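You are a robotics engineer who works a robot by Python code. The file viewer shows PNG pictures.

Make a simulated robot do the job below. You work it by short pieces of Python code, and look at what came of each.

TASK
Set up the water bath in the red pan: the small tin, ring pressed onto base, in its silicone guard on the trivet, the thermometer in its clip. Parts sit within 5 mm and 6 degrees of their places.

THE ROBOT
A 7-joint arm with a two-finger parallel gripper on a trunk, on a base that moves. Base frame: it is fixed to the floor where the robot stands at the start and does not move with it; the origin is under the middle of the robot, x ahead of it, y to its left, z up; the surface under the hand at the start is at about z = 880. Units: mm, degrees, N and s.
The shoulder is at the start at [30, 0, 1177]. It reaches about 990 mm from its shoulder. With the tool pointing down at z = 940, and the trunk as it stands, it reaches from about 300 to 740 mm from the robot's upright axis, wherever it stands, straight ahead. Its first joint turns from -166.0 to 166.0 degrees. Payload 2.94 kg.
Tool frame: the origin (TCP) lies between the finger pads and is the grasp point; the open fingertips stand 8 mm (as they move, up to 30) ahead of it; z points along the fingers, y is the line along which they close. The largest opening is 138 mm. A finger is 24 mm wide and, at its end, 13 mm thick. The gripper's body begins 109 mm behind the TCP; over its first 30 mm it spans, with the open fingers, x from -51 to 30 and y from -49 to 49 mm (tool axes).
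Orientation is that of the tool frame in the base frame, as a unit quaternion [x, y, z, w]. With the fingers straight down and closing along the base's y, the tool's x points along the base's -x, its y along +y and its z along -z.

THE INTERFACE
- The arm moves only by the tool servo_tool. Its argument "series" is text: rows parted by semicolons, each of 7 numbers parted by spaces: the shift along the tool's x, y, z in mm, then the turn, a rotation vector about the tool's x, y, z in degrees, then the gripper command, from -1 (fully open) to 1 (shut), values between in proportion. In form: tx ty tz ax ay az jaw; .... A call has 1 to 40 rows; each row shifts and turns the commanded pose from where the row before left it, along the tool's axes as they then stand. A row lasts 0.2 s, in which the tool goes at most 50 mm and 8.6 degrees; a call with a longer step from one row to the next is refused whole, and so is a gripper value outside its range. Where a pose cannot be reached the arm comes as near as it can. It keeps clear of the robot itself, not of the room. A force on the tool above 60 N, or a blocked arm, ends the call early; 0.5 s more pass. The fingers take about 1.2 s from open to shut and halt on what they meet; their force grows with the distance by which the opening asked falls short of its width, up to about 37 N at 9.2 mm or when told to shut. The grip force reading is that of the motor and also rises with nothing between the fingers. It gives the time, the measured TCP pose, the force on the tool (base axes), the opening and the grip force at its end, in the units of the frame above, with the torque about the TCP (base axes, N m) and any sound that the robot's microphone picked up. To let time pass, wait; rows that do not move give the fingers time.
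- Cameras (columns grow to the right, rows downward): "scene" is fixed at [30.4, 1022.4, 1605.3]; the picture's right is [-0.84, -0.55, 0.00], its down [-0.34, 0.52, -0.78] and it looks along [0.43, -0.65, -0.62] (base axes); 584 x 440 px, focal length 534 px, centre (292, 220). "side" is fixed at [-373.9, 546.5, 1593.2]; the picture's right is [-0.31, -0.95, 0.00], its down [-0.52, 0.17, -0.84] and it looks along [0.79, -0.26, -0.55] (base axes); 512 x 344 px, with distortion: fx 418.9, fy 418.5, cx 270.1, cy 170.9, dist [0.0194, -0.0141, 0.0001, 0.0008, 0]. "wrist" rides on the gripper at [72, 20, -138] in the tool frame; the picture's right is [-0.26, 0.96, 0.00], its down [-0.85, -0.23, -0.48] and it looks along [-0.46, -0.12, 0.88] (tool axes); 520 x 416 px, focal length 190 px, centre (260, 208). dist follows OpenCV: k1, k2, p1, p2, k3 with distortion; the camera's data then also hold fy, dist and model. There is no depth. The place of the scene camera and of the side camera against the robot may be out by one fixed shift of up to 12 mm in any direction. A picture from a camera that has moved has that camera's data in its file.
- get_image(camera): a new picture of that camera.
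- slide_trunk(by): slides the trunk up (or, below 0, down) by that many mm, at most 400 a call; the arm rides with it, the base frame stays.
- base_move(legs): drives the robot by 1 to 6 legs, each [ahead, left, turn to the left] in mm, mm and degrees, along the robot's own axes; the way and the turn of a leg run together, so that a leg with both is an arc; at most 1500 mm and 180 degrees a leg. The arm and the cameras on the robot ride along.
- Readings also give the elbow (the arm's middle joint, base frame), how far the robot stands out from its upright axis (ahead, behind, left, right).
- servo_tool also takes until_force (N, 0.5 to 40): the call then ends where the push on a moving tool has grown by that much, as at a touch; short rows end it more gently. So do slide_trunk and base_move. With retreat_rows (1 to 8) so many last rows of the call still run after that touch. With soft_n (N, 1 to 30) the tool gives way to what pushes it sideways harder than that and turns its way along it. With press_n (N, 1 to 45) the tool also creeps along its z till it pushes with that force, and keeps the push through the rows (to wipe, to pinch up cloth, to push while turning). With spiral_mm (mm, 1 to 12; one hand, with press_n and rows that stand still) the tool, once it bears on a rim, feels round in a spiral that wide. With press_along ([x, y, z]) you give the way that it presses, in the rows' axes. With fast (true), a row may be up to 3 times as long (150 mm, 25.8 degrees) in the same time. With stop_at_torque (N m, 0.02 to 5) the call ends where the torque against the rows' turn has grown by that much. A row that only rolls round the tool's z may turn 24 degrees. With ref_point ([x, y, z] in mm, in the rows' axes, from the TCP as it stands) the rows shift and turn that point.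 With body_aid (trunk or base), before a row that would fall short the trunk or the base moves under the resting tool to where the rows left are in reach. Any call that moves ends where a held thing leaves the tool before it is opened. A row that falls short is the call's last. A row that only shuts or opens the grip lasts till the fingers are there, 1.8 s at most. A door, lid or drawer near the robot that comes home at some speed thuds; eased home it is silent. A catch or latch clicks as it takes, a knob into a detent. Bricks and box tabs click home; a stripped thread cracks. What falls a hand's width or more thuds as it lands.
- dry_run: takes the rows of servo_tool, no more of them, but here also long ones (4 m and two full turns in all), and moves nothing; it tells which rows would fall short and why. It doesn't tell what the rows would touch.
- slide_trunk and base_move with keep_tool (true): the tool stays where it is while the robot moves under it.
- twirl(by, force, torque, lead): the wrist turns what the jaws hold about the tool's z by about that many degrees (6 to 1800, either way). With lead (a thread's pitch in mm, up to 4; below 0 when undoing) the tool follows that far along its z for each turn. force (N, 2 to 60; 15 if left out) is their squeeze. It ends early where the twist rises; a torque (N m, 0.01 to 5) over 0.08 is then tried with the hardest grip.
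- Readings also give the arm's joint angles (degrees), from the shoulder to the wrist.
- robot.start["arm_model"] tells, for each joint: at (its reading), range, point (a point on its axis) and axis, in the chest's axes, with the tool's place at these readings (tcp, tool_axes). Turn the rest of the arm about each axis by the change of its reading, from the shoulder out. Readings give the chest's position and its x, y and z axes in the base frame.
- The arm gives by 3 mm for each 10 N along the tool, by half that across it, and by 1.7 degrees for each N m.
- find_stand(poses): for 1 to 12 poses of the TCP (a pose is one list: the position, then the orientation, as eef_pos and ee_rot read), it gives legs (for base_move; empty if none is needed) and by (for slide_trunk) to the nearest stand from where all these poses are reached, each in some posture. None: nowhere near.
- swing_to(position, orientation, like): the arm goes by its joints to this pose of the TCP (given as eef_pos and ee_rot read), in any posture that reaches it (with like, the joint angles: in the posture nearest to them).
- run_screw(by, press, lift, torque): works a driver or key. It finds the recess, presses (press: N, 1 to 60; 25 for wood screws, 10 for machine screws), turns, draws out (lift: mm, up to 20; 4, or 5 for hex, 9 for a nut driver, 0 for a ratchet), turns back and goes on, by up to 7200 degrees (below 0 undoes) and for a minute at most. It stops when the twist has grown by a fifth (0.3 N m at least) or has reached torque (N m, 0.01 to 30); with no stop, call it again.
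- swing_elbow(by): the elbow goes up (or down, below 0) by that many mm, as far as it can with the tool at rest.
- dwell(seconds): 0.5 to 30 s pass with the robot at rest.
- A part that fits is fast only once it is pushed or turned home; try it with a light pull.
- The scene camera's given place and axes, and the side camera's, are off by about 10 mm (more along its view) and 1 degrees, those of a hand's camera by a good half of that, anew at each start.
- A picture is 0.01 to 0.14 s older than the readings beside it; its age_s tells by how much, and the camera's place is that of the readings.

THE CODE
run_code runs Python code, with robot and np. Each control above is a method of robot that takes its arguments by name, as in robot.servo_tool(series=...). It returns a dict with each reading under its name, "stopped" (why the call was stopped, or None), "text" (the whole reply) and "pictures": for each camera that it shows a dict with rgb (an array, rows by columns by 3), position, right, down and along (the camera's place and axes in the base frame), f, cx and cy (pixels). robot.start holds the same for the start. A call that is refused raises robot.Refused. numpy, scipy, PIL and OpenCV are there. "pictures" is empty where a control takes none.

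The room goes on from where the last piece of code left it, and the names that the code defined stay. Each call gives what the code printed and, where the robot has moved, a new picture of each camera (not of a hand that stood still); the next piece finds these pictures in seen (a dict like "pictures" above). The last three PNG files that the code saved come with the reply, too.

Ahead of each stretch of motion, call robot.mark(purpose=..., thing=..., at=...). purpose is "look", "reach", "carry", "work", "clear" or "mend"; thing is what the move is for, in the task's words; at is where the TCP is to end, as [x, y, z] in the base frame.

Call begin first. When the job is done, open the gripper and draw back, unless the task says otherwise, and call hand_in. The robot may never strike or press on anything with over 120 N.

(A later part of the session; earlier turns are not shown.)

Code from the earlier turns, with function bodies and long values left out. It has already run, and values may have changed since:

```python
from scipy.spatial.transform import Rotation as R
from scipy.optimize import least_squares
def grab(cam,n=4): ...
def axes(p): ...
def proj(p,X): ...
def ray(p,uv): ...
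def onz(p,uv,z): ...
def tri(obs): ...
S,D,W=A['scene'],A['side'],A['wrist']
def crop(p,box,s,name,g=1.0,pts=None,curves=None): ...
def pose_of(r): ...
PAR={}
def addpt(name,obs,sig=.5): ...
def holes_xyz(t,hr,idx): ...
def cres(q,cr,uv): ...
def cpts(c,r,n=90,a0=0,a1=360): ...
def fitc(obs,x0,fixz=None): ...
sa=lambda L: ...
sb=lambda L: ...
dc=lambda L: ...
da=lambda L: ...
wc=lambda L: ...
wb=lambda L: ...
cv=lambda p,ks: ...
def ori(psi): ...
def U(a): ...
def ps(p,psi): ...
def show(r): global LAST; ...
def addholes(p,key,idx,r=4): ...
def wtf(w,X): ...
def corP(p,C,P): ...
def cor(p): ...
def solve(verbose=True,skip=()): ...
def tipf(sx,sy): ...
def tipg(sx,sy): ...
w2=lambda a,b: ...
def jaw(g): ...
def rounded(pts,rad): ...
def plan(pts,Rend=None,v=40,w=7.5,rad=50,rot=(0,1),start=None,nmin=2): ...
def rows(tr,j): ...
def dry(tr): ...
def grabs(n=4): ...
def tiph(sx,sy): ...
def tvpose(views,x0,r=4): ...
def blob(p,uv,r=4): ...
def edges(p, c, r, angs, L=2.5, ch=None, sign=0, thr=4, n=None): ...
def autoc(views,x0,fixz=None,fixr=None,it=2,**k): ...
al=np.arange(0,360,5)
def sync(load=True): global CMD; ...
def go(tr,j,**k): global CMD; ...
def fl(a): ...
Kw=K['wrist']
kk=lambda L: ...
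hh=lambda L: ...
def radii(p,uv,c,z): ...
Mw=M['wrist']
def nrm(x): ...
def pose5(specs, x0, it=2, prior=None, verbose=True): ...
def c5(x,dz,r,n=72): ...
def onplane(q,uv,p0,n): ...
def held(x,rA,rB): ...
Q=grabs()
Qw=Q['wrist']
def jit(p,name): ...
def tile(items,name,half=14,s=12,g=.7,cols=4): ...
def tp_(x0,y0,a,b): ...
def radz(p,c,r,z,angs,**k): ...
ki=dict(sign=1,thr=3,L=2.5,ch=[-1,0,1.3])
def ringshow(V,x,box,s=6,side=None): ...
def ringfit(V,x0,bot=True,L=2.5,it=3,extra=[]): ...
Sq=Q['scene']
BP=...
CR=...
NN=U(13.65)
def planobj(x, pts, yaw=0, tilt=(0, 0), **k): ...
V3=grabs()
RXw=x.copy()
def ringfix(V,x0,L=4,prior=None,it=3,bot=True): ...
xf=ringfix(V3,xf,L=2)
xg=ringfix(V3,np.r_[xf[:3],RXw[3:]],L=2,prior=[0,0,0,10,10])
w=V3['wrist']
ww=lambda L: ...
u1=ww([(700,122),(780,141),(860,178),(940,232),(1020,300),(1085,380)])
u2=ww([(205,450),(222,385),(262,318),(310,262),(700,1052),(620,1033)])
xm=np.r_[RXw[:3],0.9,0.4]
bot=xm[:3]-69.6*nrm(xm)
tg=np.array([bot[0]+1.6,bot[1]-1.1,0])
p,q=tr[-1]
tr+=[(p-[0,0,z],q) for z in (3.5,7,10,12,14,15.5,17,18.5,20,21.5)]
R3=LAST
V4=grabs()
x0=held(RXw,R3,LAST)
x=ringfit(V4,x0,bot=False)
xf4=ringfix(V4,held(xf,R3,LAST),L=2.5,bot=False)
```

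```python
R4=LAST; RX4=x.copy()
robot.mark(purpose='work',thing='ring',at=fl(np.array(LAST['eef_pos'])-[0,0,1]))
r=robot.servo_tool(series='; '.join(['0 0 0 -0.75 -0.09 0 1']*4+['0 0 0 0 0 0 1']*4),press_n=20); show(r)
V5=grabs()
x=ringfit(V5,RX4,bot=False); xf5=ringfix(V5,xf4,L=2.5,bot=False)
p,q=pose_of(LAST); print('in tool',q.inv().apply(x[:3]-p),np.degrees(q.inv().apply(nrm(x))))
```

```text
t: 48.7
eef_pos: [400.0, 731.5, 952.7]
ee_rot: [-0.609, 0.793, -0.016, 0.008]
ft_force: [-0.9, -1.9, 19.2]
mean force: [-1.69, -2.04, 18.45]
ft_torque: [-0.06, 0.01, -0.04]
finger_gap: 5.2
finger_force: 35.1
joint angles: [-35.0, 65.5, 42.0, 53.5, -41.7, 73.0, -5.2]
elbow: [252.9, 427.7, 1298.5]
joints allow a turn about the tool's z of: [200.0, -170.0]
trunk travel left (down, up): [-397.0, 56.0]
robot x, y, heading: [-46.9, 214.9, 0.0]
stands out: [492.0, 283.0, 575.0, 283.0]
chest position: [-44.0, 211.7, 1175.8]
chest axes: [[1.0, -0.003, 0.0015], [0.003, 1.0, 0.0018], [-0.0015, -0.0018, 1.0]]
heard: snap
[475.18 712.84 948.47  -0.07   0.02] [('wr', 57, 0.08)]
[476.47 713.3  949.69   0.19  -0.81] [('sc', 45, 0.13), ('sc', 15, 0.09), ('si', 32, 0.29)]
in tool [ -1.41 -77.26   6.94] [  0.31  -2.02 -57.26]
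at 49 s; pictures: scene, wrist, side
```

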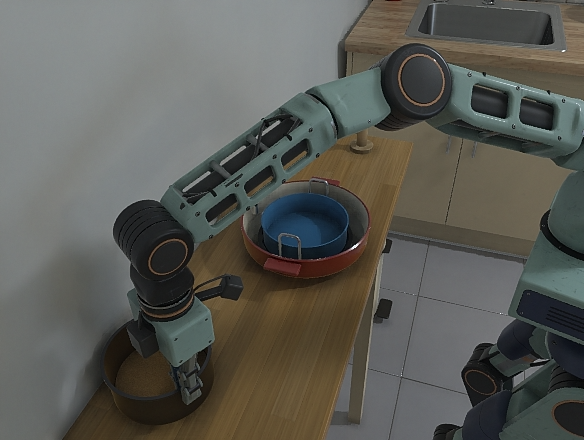

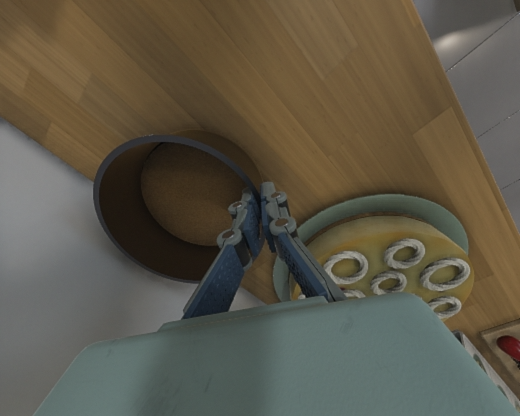

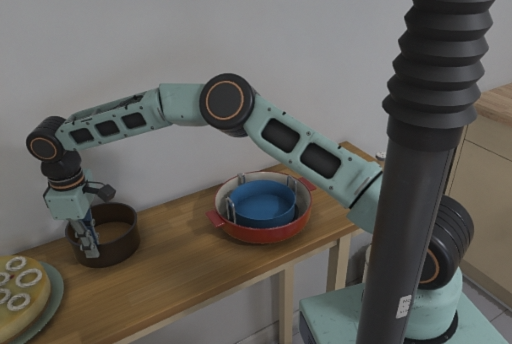

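```python
R5=LAST; RX5=x.copy()
sync(); p,q=CMD; print(p)
robot.mark(purpose='work',thing='small tin',at=fl(p+[0,0,28]))
tr=plan([p+[0,0,28]-2*NN],q*R.from_euler('x',4,degrees=True),v=6,rot=(.2,1),start=CMD); tr+=[tr[-1]]*2
r=go(tr,1)
V6=grabs()
x=ringfit(V6,RX5+[-2,0,22,0,0],bot=False); xf6=ringfix(V6,x+[1.5,1.5,1,0,0],L=2.5,bot=False)
p,q=pose_of(LAST); print('in tool',q.inv().apply(x[:3]-p),np.degrees(q.inv().apply(nrm(x))))
crop(V6['wrist'],(90,115,290,290),6,'a.png',.55,curves=[proj(cor(V6['wrist']),c5(x,a,b)) for a,b in [(0,75.37),(-57.5,72.17)]])
crop(V6['scene'],(80,280,240,435),7,'b.png',.55,curves=[proj(cor(V6['scene']),c5(xf6,a,b)) for a,b in [(0,75.37),(-57.5,72.17)]])
```

```text
[400.13 731.78 946.94]
t: 50.6
eef_pos: [400.5, 730.7, 970.2]
ee_rot: [-0.611, 0.79, -0.039, 0.023]
ft_force: [-0.6, 0.6, -2.8]
mean force: [0.28, -0.18, -3.38]
ft_torque: [0.06, 0.26, 0.03]
finger_gap: 5.2
finger_force: 35.8
joint angles: [-35.9, 62.4, 40.8, 56.3, -42.7, 72.7, -3.4]
elbow: [242.3, 423.1, 1320.9]
joints allow a turn about the tool's z of: [200.0, -170.0]
trunk travel left (down, up): [-396.0, 57.0]
robot x, y, heading: [-46.9, 214.9, 0.0]
stands out: [485.0, 283.0, 577.0, 283.0]
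chest position: [-42.5, 213.2, 1176.2]
chest axes: [[1.0, -0.003, -0.0002], [0.003, 1.0, -0.0003], [0.0002, 0.0003, 1.0]]
stopped None err [ 2.31 -0.61 -4.74] [-0.13  0.92  0.29]
[477.64 711.31 960.52  -1.93  -2.82] [('wr', 51, 0.24)]
[476.61 713.47 965.2   -0.07  -0.06] [('sc', 43, 0.2), ('sc', 15, 0.1), ('si', 32, 0.25)]
in tool [ -0.78 -78.34  16.77] [ -0.5   -1.94 -57.26]
at 51 s; pictures: scene, wrist, side, a.png, b.png
```

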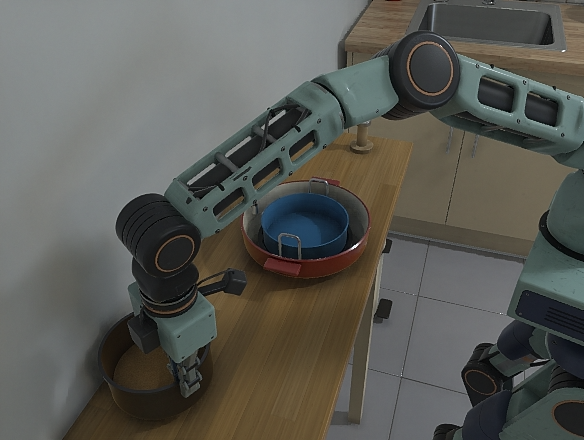

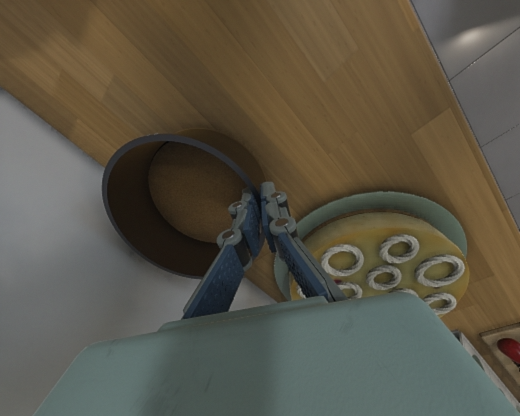

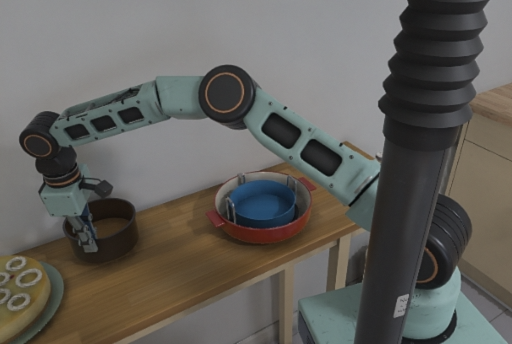

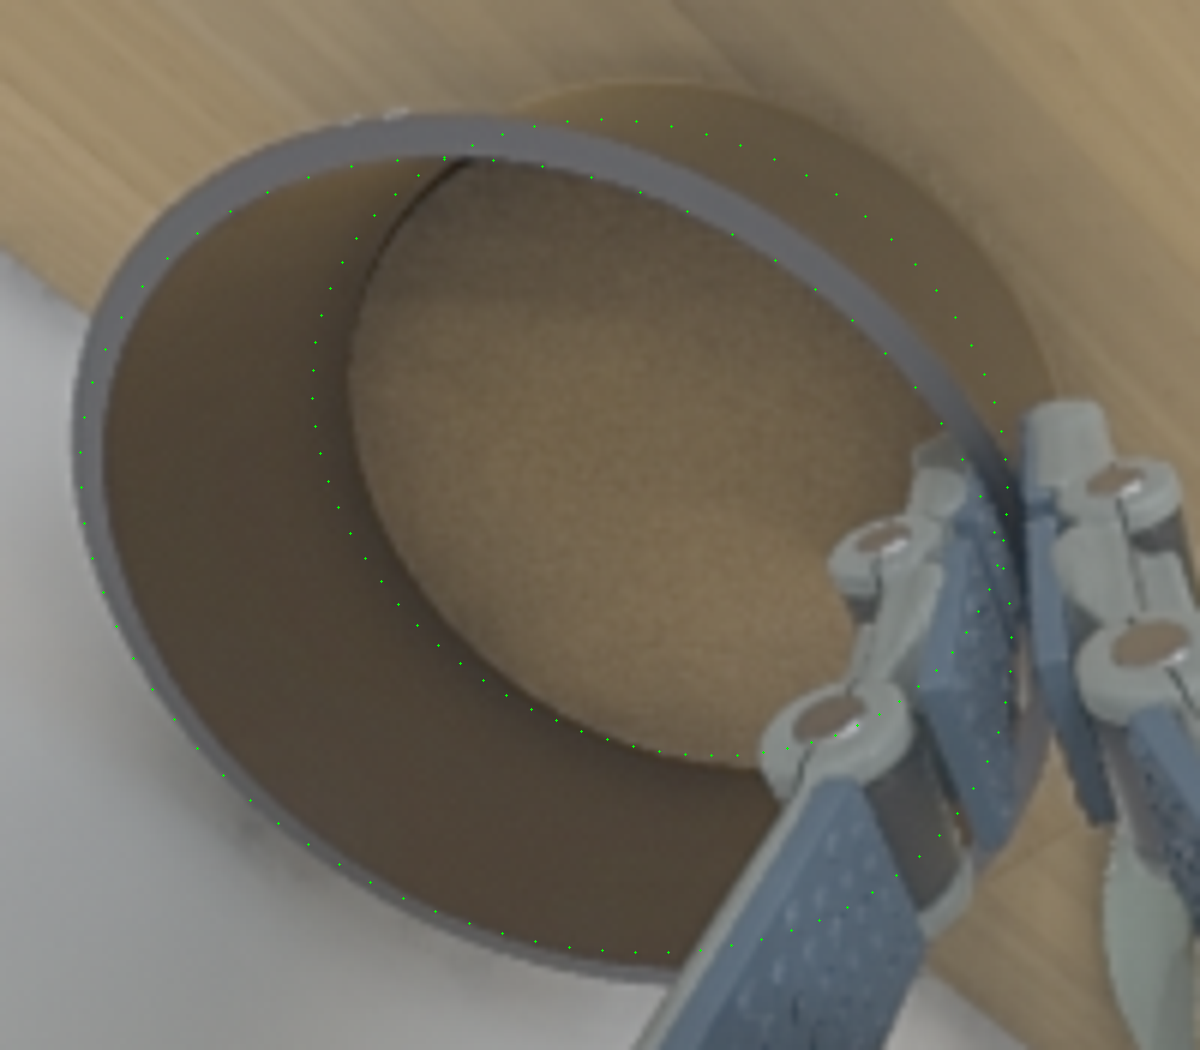

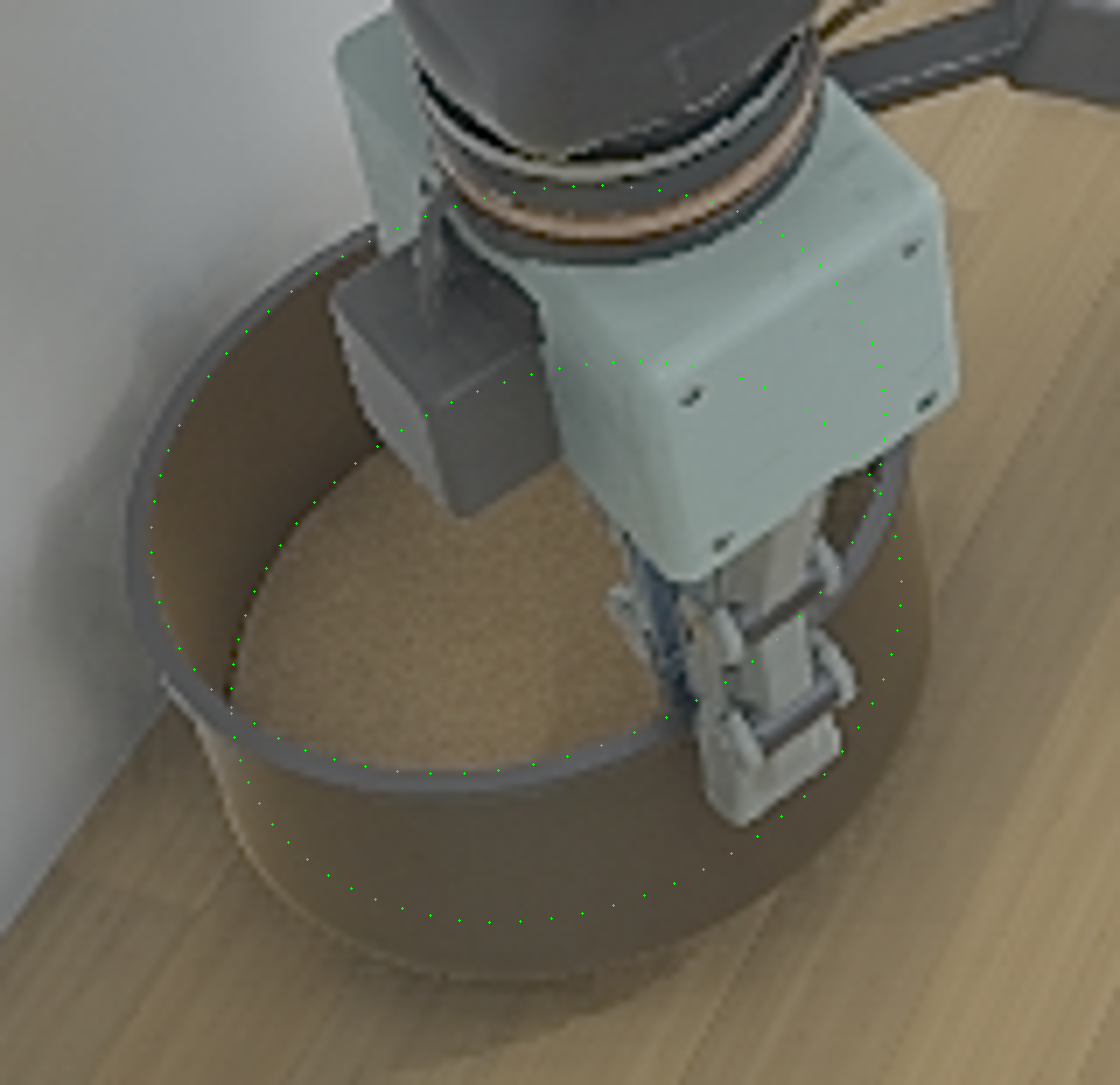

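```python
def tinfit(V,x0,L=2.5):
    w=V['wrist']; return ringfit(V,x0,bot=False,L=L,extra=[(w,-57.5,72.17,np.r_[-70:60:4],dict(sign=-1,thr=3,L=L,ch=[1,0,0]))])
x=tinfit(V6,held(RXw,R3,LAST)); x=tinfit(V6,x); RX=x; RR=LAST
p,q=pose_of(LAST); print('in tool',q.inv().apply(x[:3]-p),np.degrees(q.inv().apply(nrm(x))))
assert abs(x[2]-964.5)<3 and np.abs(x[3:]).max()<2
sync()
GC2=np.array([456.4,320.5,0])
pts=[np.r_[RX[:2],1078]-8*NN,GC2+[0,0,1078],GC2+[0,0,1023]]
tr=planobj(RX,pts,yaw=-8,v=26,rad=[70,26],rot=(0,.8)); print(len(tr),tr[-1][0]); dry(tr)
robot.mark(purpose='carry',thing='small tin',at=fl(tr[-1][0]-[0,0,56]))
r=go(tr,1)
V7=grabs()
x0=held(RX,RR,LAST); print(x0)
x=tinfit(V7,x0); RX=x; RR=LAST
p,q=pose_of(LAST); print('in tool',q.inv().apply(x[:3]-p),np.degrees(q.inv().apply(nrm(x))))
crop(V7['scene'],(225,120,385,290),6,'b.png',.55,curves=[proj(cor(V7['scene']),c5(x,a,b)) for a,b in [(0,75.37),(-69.6,77.2)]])
crop(V7['side'],(200,130,330,255),8,'c.png',.55,curves=[proj(cor(V7['side']),c5(x,a,b)) for a,b in [(0,75.37),(-69.6,77.2)]])
```

```text
[474.57 712.11 964.37   0.49   0.8 ] [('wr', 58, 0.1), ('wr', 33, 0.1)]
[474.56 712.11 964.37   0.47   0.78] [('wr', 58, 0.09), ('wr', 33, 0.11)]
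in tool [ -0.74 -75.52  12.66] [  0.91  -6.01 -56.97]
24 [ 385.65  349.17 1028.51]
every row is in reach
t: 55.6
eef_pos: [383.3, 350.3, 1027.2]
ee_rot: [-0.55, 0.833, -0.055, 0.021]
ft_force: [-0.8, -0.4, -4.0]
ft_torque: [0.09, 0.22, -0.02]
finger_gap: 5.2
finger_force: 36.1
joint angles: [18.5, 20.7, 48.0, 119.1, -29.4, 47.3, -19.8]
elbow: [136.8, 189.5, 1503.8]
joints allow a turn about the tool's z of: [210.0, -180.0]
trunk travel left (down, up): [-396.0, 57.0]
robot x, y, heading: [-47.0, 214.9, 0.0]
stands out: [470.0, 283.0, 283.0, 283.0]
chest position: [-42.5, 213.0, 1176.3]
chest axes: [[1.0, -0.003, -0.0002], [0.003, 1.0, 0.0], [0.0002, 0.0, 1.0]]
stopped None err [-2.35  1.13 -1.31] [-0.57  0.12 -0.55]
[ 453.83  320.74 1023.28   -0.73   -0.3 ]
[ 454.17  319.82 1024.87   -0.66   -0.23] [('wr', 44, 0.09), ('wr', 32, 0.11)]
in tool [  0.02 -76.37  11.17] [  0.95  -6.11 -56.96]
at 56 s; pictures: scene, wrist, side, b.png, c.png
```

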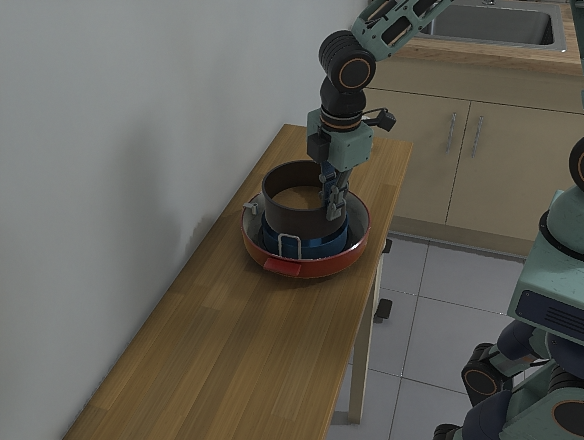

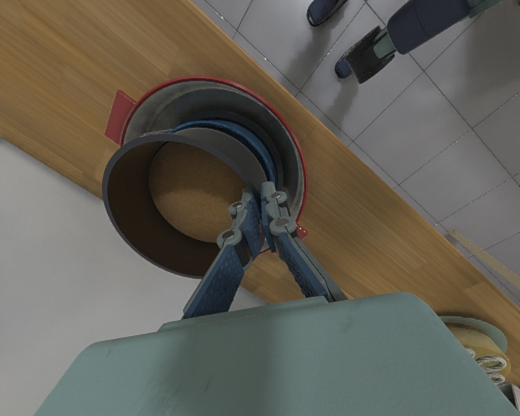

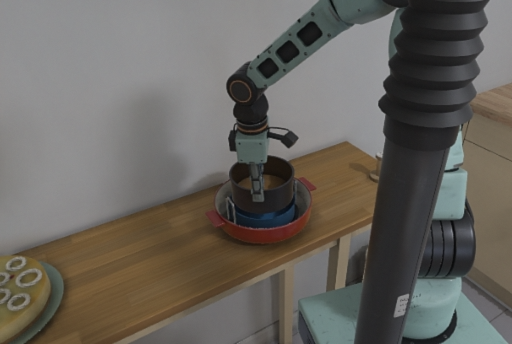

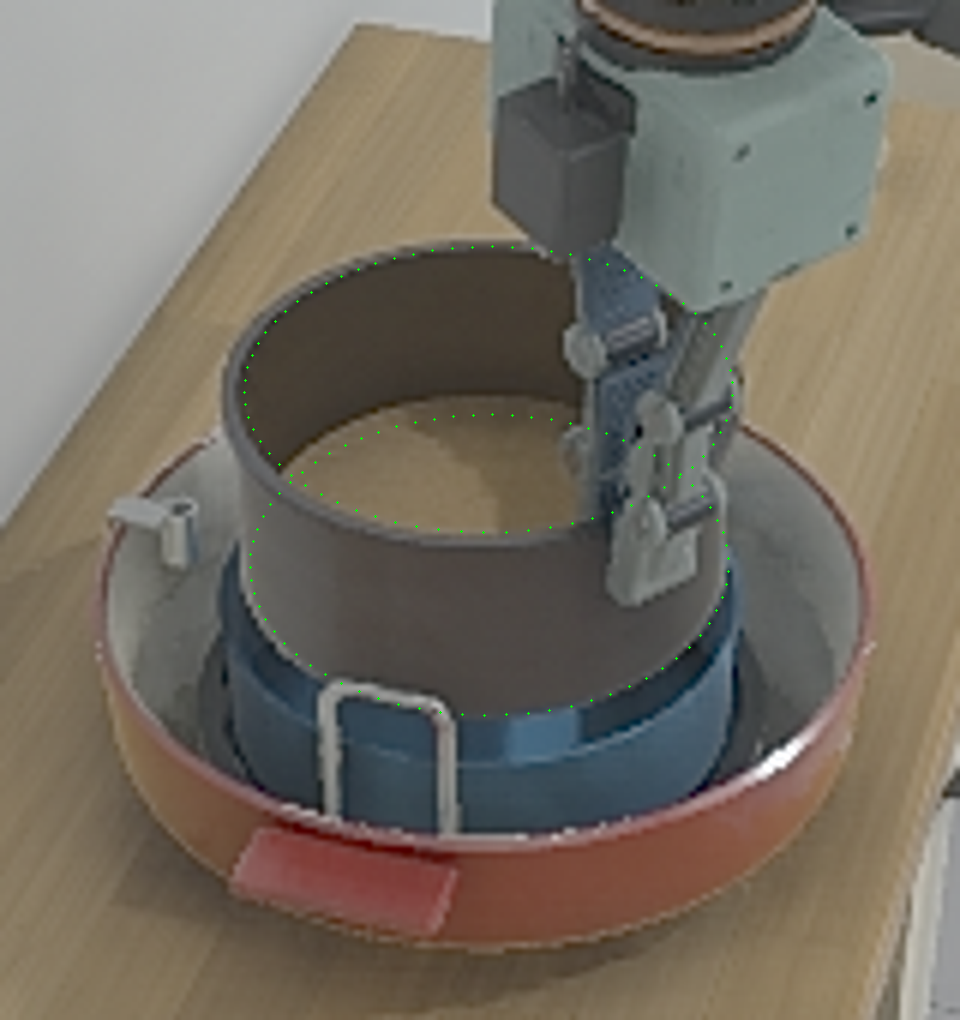

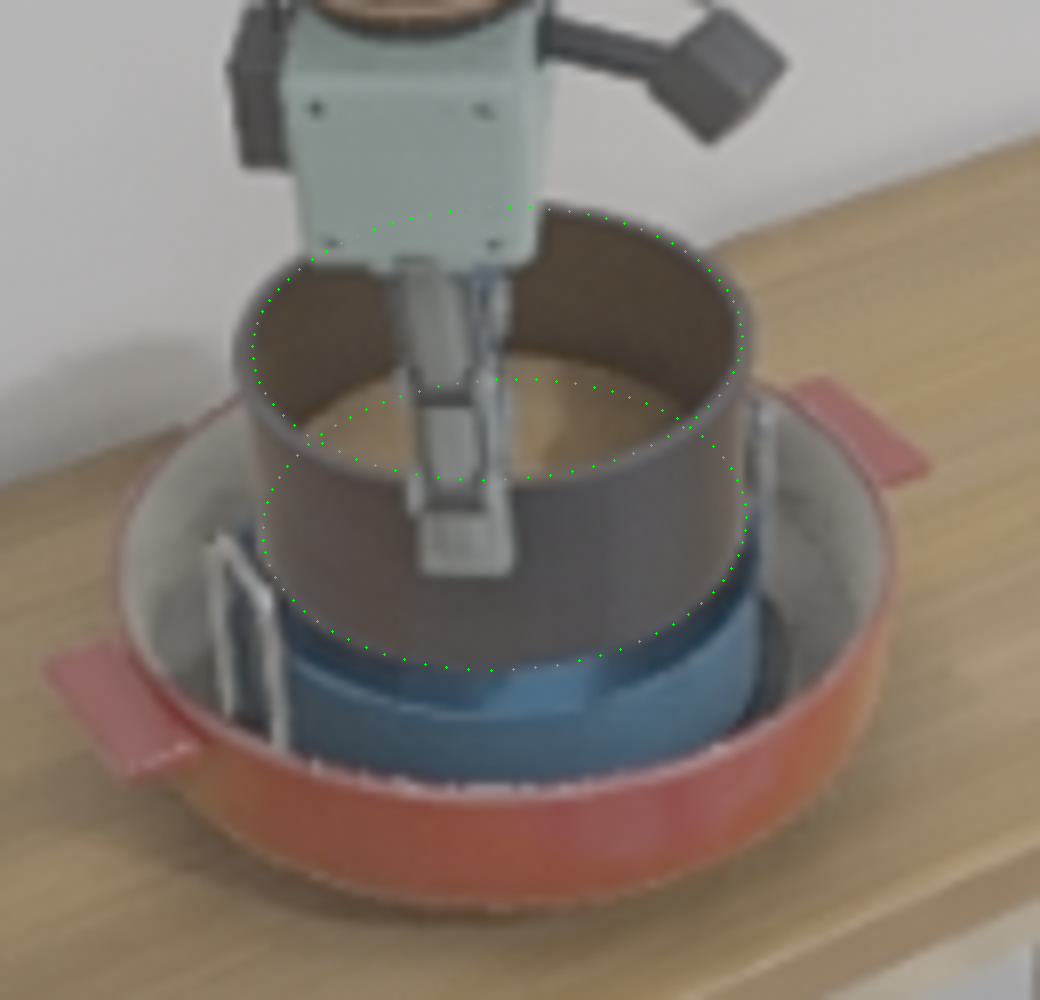

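```python
s_,d_=V7['scene'],V7['side']
sp=[(s_,0,75.37,np.r_[-60:140:4],dict(ki,L=2)),(s_,0,80.4,np.r_[-60:40:4],dict(sign=1,thr=4,L=2)),(d_,0,75.37,np.r_[185:340:5,45:140:5],dict(ki,L=2)),(d_,0,80.4,np.r_[260:335:5,45:80:5],dict(sign=1,thr=4,L=2))]
xf,_=pose5(sp,RX,it=3); xg,_=pose5(sp,RX,it=3,prior=[0,0,0,30,30])
_=autoc([(V7['wrist'],np.arange(150,290,3))],PAR['pan'],fixr=122.48,ch=[0,1,0],sign=-1,thr=8)
_=autoc([(V7['wrist'],np.arange(150,290,3))],PAR['pan'],fixr=122.48,fixz=942.7,ch=[0,1,0],sign=-1,thr=8)
_=autoc([(V7['wrist'],np.arange(180,255,3))],[456.3,320.4,940.3,85.6],fixr=85.6,fixz=940.3,ch=[-1,0,1],sign=-1,thr=5)
```

```text
[ 456.61  320.5  1023.43   -0.45    0.05] [('sc', 48, 0.15), ('sc', 25, 0.2), ('si', 47, 0.17), ('si', 22, 0.2)]
[ 456.6   320.49 1023.27   -0.66   -0.23] [('sc', 48, 0.2), ('sc', 25, 0.1), ('si', 46, 0.2), ('si', 22, 0.15)]
[455.45 318.88 943.96 122.48] [('wr', 47, 0.08)]
[455.62 318.45 942.7  122.48] [('wr', 47, 0.11)]
[455.7  319.41 940.3   85.6 ] [('wr', 23, 0.1)]
at 56 s; pictures: none, as the robot has not moved
```

```python
sync()
xm=np.r_[RX[:3],-.55,-.15]
tr=planobj(xm,[xm[:3]+[.5,-.15,-9]],v=5)
p,q=tr[-1]; tr+=[(p-[0,0,z],q) for z in (5,10,15,20,25,30,35,40,43.5,46,48,49.5,51,52.5,54)]
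r=go(tr,1,until_force=5)
V8=grabs()
x0=held(RX,RR,LAST); print(x0)
x=tinfit(V8,x0)
def tinfix(V,x0,a1=np.r_[-60:140:4],a2=np.r_[185:340:5,45:140:5]):
    s_,d_=V['scene'],V['side']
    return pose5([(s_,0,75.37,a1,dict(ki,L=2)),(s_,0,80.4,np.r_[-60:40:4],dict(sign=1,thr=4,L=2)),(d_,0,75.37,a2,dict(ki,L=2)),(d_,0,80.4,np.r_[260:335:5,45:80:5],dict(sign=1,thr=4,L=2))],x0,it=3)[0]
xf=tinfix(V8,x)
crop(V8['scene'],(225,150,385,290),7,'b.png',.55)
crop(V8['side'],(200,150,330,255),8,'c.png',.55)
```

```text
t: 59.4
eef_pos: [383.1, 349.9, 969.5]
ee_rot: [-0.552, 0.832, -0.049, 0.025]
ft_force: [0.7, 0.4, -1.5]
ft_torque: [0.11, 0.25, -0.04]
finger_gap: 5.2
finger_force: 35.3
joint angles: [13.2, 27.0, 41.8, 121.8, -37.2, 39.7, -13.0]
elbow: [172.3, 193.0, 1484.0]
joints allow a turn about the tool's z of: [270.0, -180.0]
trunk travel left (down, up): [-397.0, 57.0]
robot x, y, heading: [-46.9, 214.9, 0.0]
stands out: [471.0, 283.0, 283.0, 283.0]
chest position: [-42.6, 213.0, 1176.3]
chest axes: [[1.0, -0.003, -0.0002], [0.003, 1.0, 0.0], [0.0002, 0.0, 1.0]]
stopped in row 16: the force on the tool changed by as much as was asked; the commanded pose now lies on the row's line, as far along as the tool got
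stopped stopped in row 16: the force on the tool changed by as much as was asked; the commanded pose now lies on the row's line, as far along as the tool got err [-0.83 -0.27  3.62] [0.42 0.23 0.26]
[454.13 319.82 966.73   0.16  -0.23]
[454.54 319.02 965.51   0.06  -0.28] [('wr', 56, 0.1), ('wr', 32, 0.1)]
[457.22 320.47 965.42  -0.2   -0.29] [('sc', 48, 0.29), ('sc', 24, 0.1), ('si', 48, 0.11), ('si', 21, 0.2)]
at 59 s; pictures: scene, wrist, side, b.png, c.png
```

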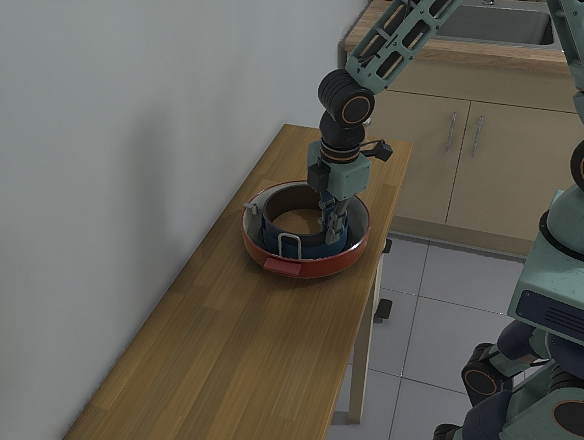

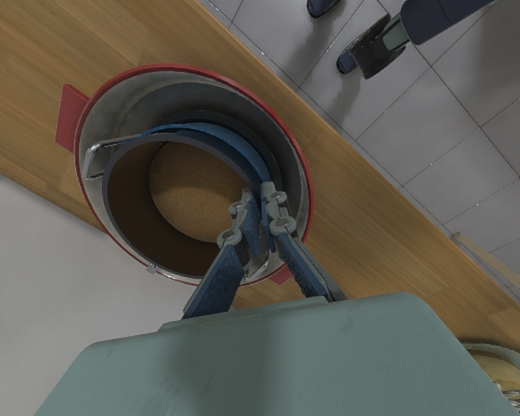

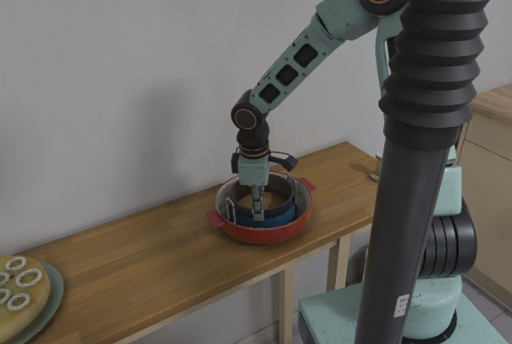

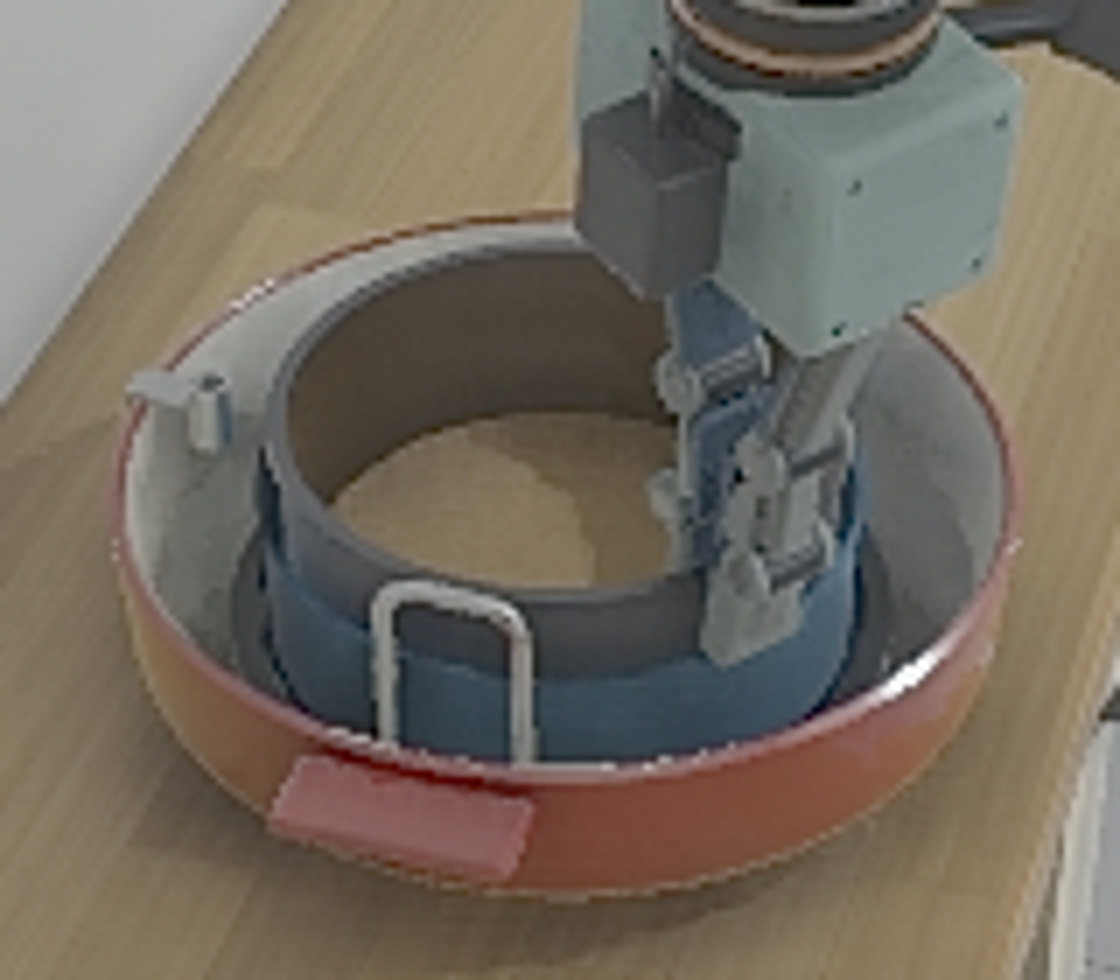

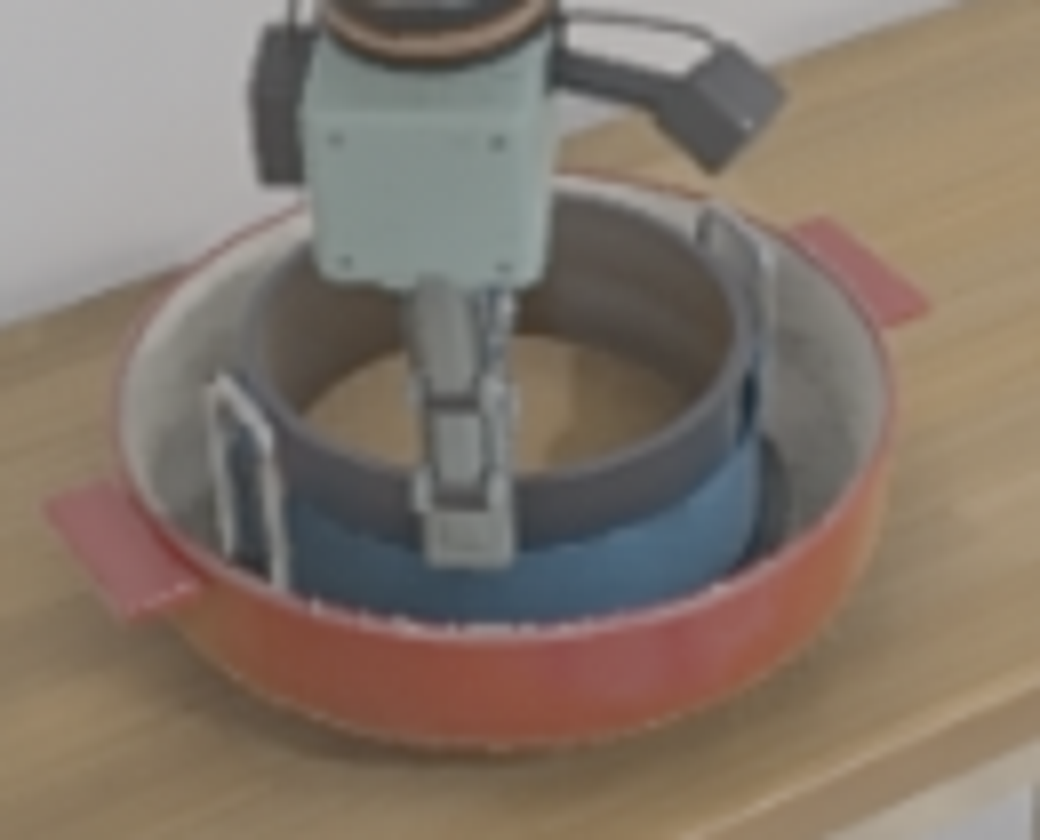

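```python
hb=PAR['hub']
TH,ob=autoc([(Qw,al),(Mw,al),(Kw,al)],[*hb,17.2],sign=-1,thr=8,L=3)
print('outer',radz(Qw,hb,18.2,hb[2],np.r_[0:180:5],sign=-1,thr=3,ch=[-1,0,1]))
kq=lambda L:[(a/9,110+b/9) for a,b in L]
u=np.array(kq([(300,290),(400,352),(480,432),(530,510),(538,580)]))
for z in(948,949,950,951): print(z,radii(Kw,u,hb,z))
crop(Qw,(165,0,255,105),11,'a.png',.8,pts=proj(cor(Qw),cpts(hb,14.5,12)))
crop(V7['scene'],(340,105,385,160),16,'b.png',.7)
crop(V3['scene'],(340,105,385,160),16,'b.png',.7,curves=[proj(cor(S),cpts([*hb[:2],z],18.2,24)) for z in(960.2,950)])
```

```text
[521.84 -65.86 959.9   18.03] [('wr', 70, 0.1), ('wr', 72, 0.25), ('wr', 47, 0.15)]
outer (19.78, 0.04, 3)
948 [18.26 16.86 16.64 17.83 18.61]
949 [18.8  17.82 17.76 18.83 19.29]
950 [19.4  18.81 18.89 19.85 20.  ]
951 [20.05 19.81 20.02 20.87 20.76]
at 59 s; pictures: a.png, b.png
```

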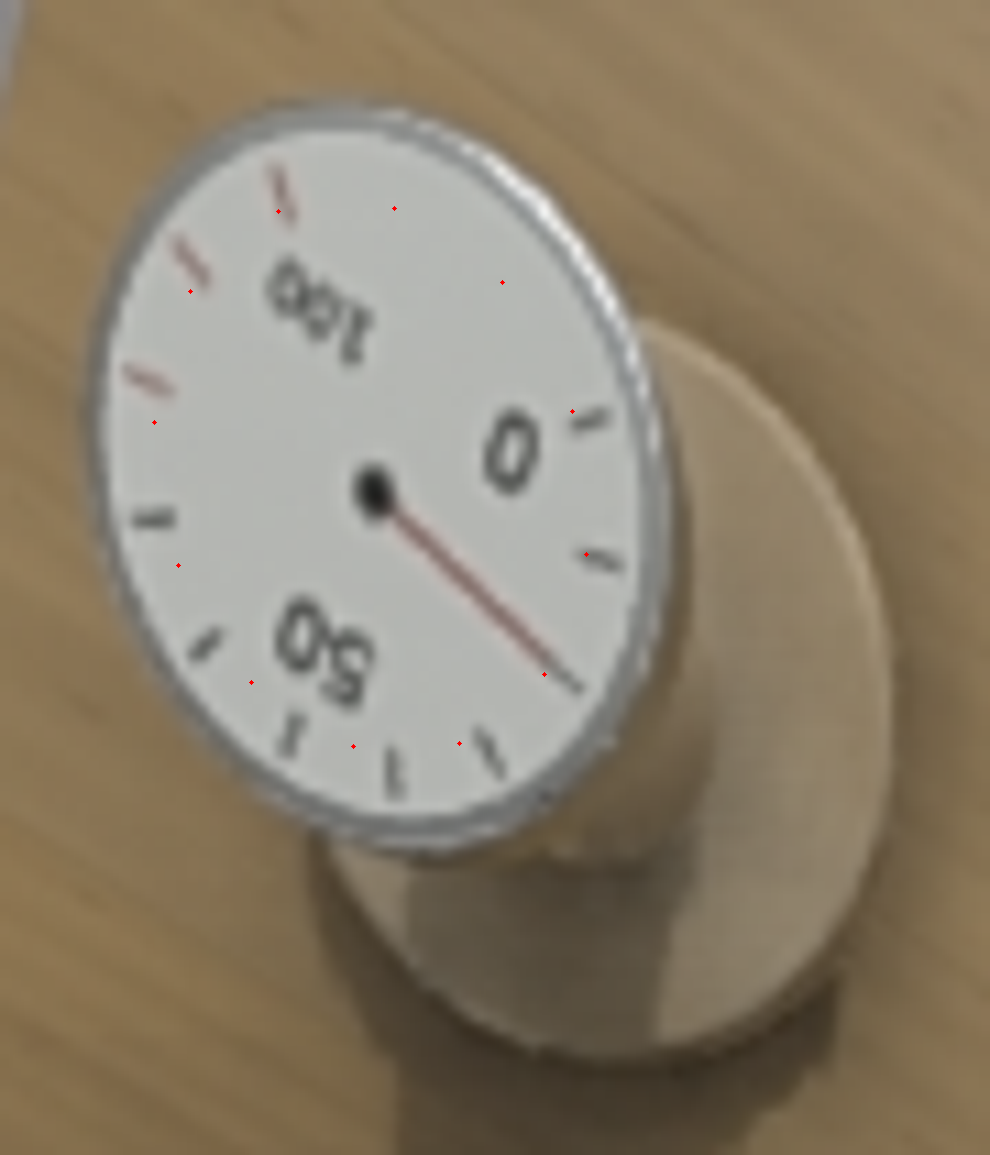

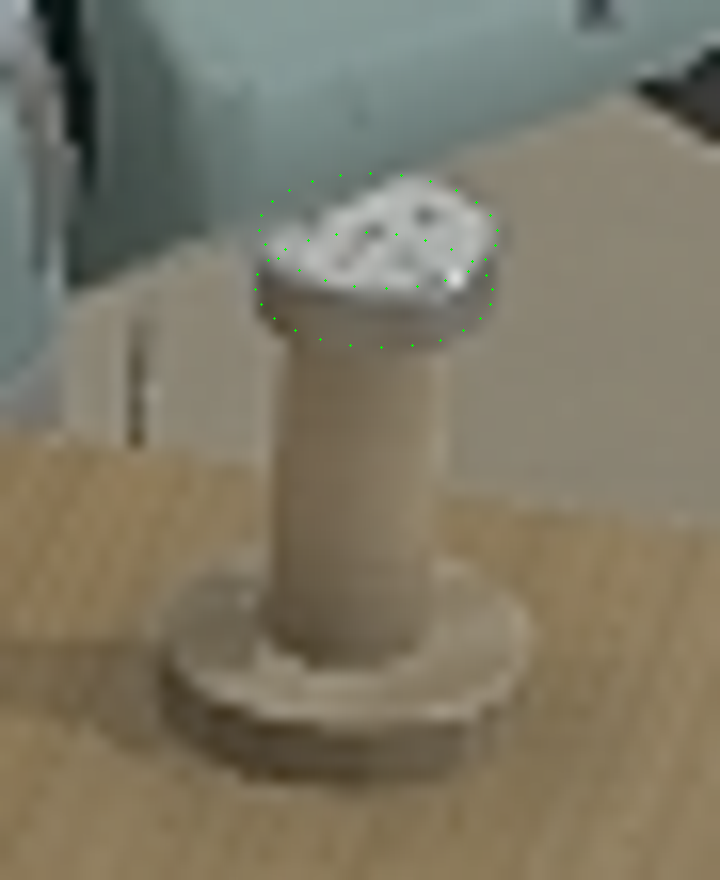

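```python
d=onz(cor(Qw),[(165+291/11,738/11)],960)[0]-hb; print('dial top',np.degrees(np.arctan2(d[1],d[0])))
sync(); p,q=CMD
robot.mark(purpose='clear',thing='small tin',at=fl(p+[0,0,2.5]))
go([CMD,(p+[0,0,2.5],q),(p+[0,0,2.5],q)],jaw(22))
sync(False); p,q=CMD
tg=np.array([hb[0],hb[1],0])-0.7*U(103.65)
robot.mark(purpose='reach',thing='thermometer',at=fl(tg+[0,0,977]))
tr=plan([[p[0]-3,p[1]+1,1050],tg+[0,0,1045],tg+[0,0,1008]],ori(13.65),v=40,rad=[40,50],rot=(.12,.9),start=CMD); print(len(tr)); dry(tr)
r=go(tr,[jaw(22)]*4+[jaw(58)]*(len(tr)-5))
V9=grabs()
w=V9['wrist']
t9,ob=autoc([(w,al)],TH,sign=-1,thr=8,L=4,fixr=18.03); t9,ob=autoc([(w,al)],t9,sign=-1,thr=8,L=3,fixz=959.9)
xf9=tinfix(V9,xf,al,al)
crop(w,(170,130,350,290),6,'a.png',.7)
crop(V9['scene'],(225,150,385,290),7,'b.png',.55)
```

```text
dial top 13.847644273132026
t: 59.9
eef_pos: [382.8, 349.4, 973.4]
ee_rot: [-0.552, 0.832, -0.049, 0.025]
ft_force: [0.3, 0.0, 0.8]
ft_torque: [0.03, 0.01, 0.01]
finger_gap: 21.9
finger_force: 0.1
joint angles: [13.5, 26.9, 42.1, 121.6, -36.7, 40.0, -13.4]
elbow: [174.7, 193.0, 1486.5]
joints allow a turn about the tool's z of: [270.0, -180.0]
trunk travel left (down, up): [-397.0, 57.0]
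robot x, y, heading: [-47.0, 214.9, 0.0]
stands out: [471.0, 283.0, 283.0, 283.0]
chest position: [-42.9, 213.1, 1176.3]
chest axes: [[1.0, -0.003, 0.0001], [0.003, 1.0, -0.0001], [-0.0001, 0.0001, 1.0]]
stopped None err [-0.19 -0.44  0.95] [ 0.19  0.43 -0.07]
17
every row is in reach
t: 63.4
eef_pos: [522.9, -66.7, 1004.2]
ee_rot: [-0.117, 0.993, 0.003, -0.002]
ft_force: [0.4, 0.4, 0.3]
ft_torque: [-0.03, 0.0, -0.02]
finger_gap: 58.0
finger_force: 0.0
joint angles: [43.1, 47.9, 27.3, 72.0, -21.7, 65.4, -28.3]
elbow: [204.1, 25.2, 1394.1]
joints allow a turn about the tool's z of: [240.0, -160.0]
trunk travel left (down, up): [-397.0, 57.0]
robot x, y, heading: [-46.9, 214.9, 0.0]
stands out: [621.0, 283.0, 283.0, 333.0]
chest position: [-42.7, 213.0, 1176.5]
chest axes: [[1.0, -0.003, -0.0001], [0.003, 1.0, 0.0001], [0.0001, -0.0001, 1.0]]
stopped None err [ 0.98  0.03 -3.8 ] [ 0.31  0.27 -0.21]
[521.27 -68.36 963.76  18.03] [('wr', 72, 0.22)]
[522.84 -68.43 959.9   18.42] [('wr', 71, 0.2)]
[456.41 320.86 965.75  -0.04  -0.16] [('sc', 70, 0.22), ('sc', 23, 0.11), ('si', 72, 0.2), ('si', 22, 0.46)]
at 63 s; pictures: scene, wrist, side, a.png, b.png
```

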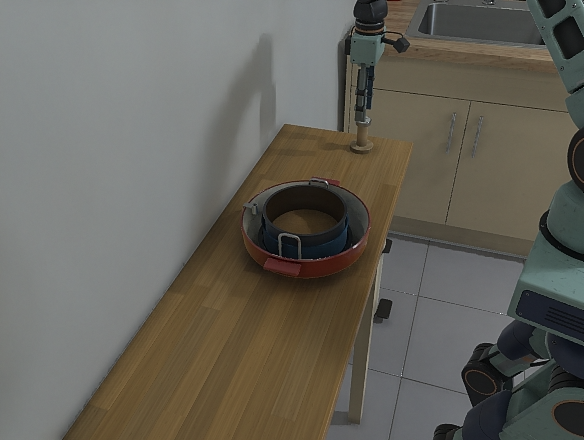

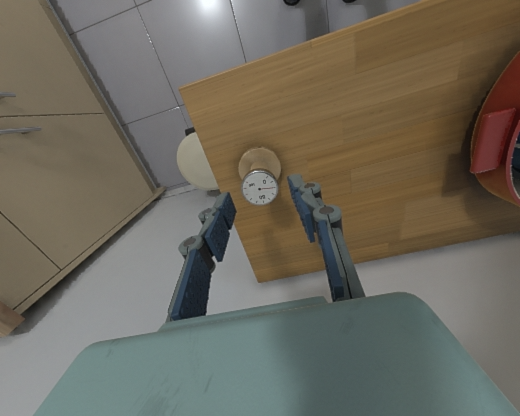

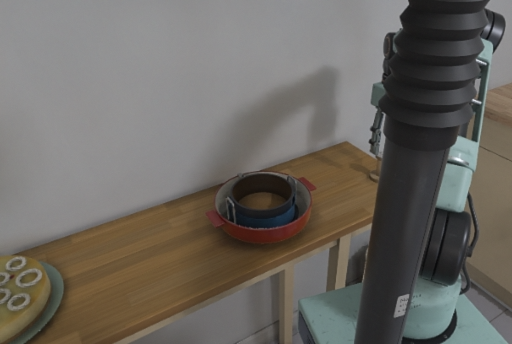

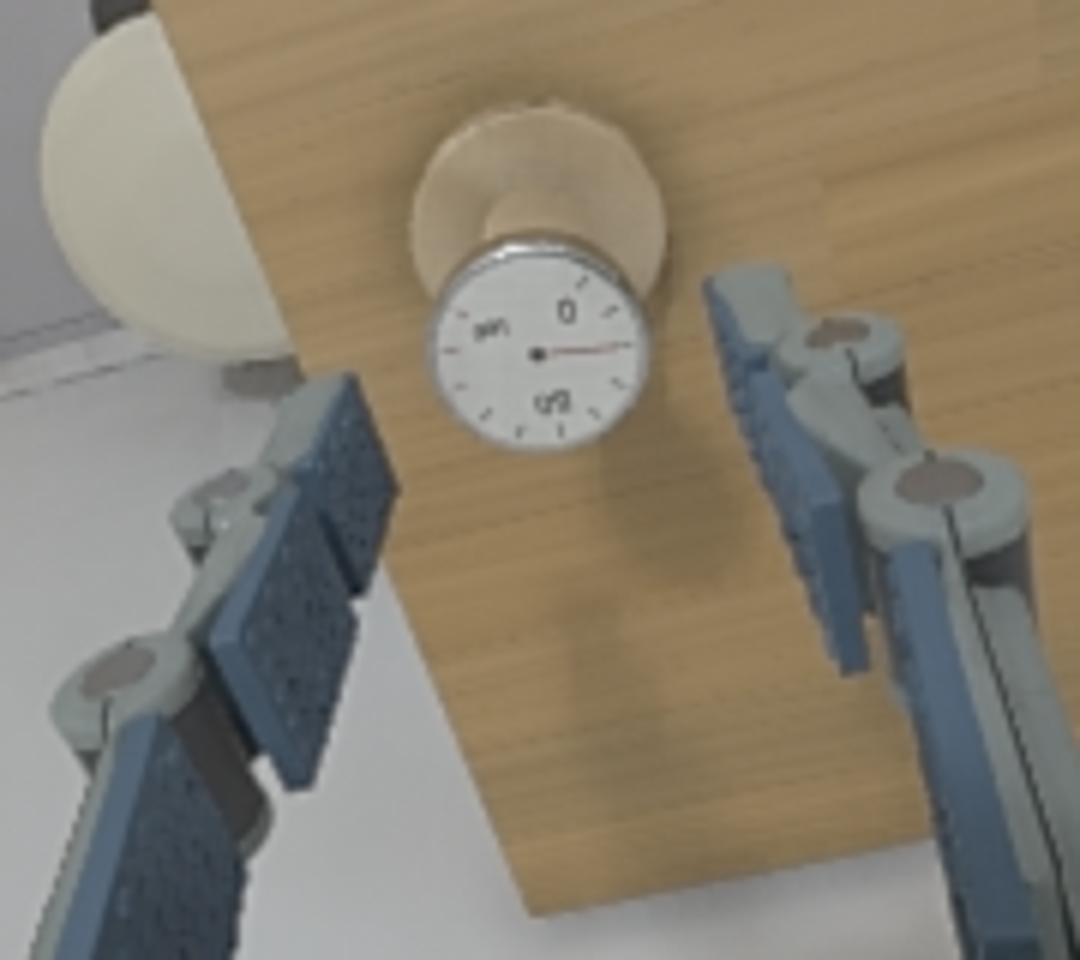

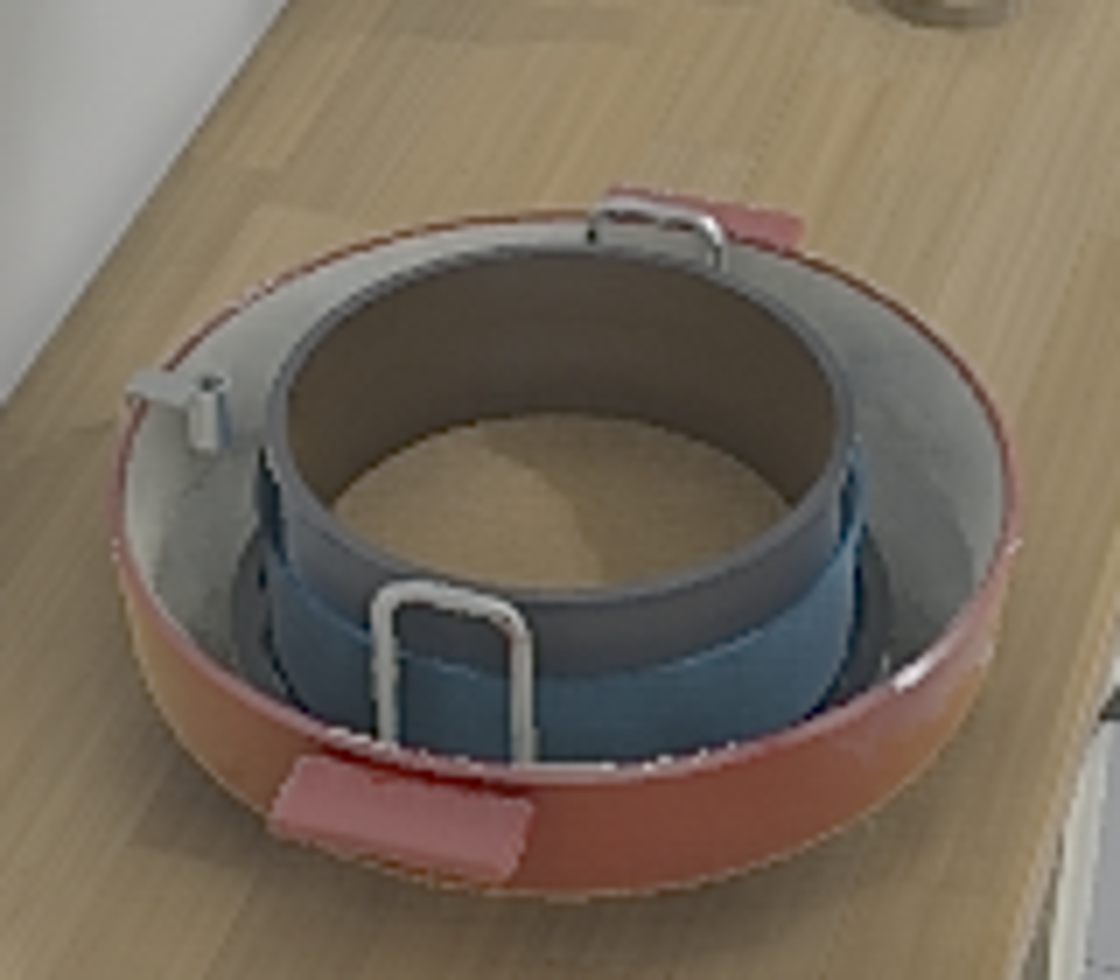

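```python
sync(False)
tg=np.array([522.8,-68.9,976.3])
robot.mark(purpose='reach',thing='thermometer',at=fl(tg))
tr=plan([tg],ori(13.65),v=14,start=CMD); n=len(tr)-1; tr+=[tr[-1]]
r=go(tr,[jaw(54)]*n+[jaw(31.5)])
Y1=grabs(); w=Y1['wrist']
t1,ob=autoc([(w,al)],t9,sign=-1,thr=8,L=4,fixz=959.9,it=3)
p,q=pose_of(LAST); print('in tool',q.inv().apply(t1[:3]-p))
crop(w,(200,140,330,270),8,'a.png',.7)
crop(Y1['scene'],(335,85,395,160),13,'b.png',.7,pts=proj(cor(S),[p+q.apply([a*12,b,29.8]) for a in(-1,1) for b in(19.7,32.7)]))
```

```text
t: 65.3
eef_pos: [522.2, -68.3, 978.3]
ee_rot: [-0.122, 0.992, 0.0, 0.001]
ft_force: [0.8, -2.0, 0.2]
ft_torque: [0.04, 0.01, -0.01]
finger_gap: 40.0
finger_force: 22.1
joint angles: [42.9, 49.5, 26.4, 73.6, -22.5, 61.9, -28.2]
elbow: [212.6, 25.1, 1388.2]
joints allow a turn about the tool's z of: [240.0, -160.0]
trunk travel left (down, up): [-397.0, 57.0]
robot x, y, heading: [-46.9, 214.9, 0.0]
stands out: [620.0, 283.0, 283.0, 333.0]
chest position: [-42.7, 213.0, 1176.5]
chest axes: [[1.0, -0.003, 0.0], [0.003, 1.0, 0.0], [0.0, 0.0, 1.0]]
stopped None err [-0.6  0.6  2. ] [ 0.01 -0.11  0.37]
[523.11 -65.51 959.9   18.87] [('wr', 71, 0.28)]
in tool [-1.52  2.49 18.4 ]
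at 65 s; pictures: scene, wrist, side, a.png, b.png
```

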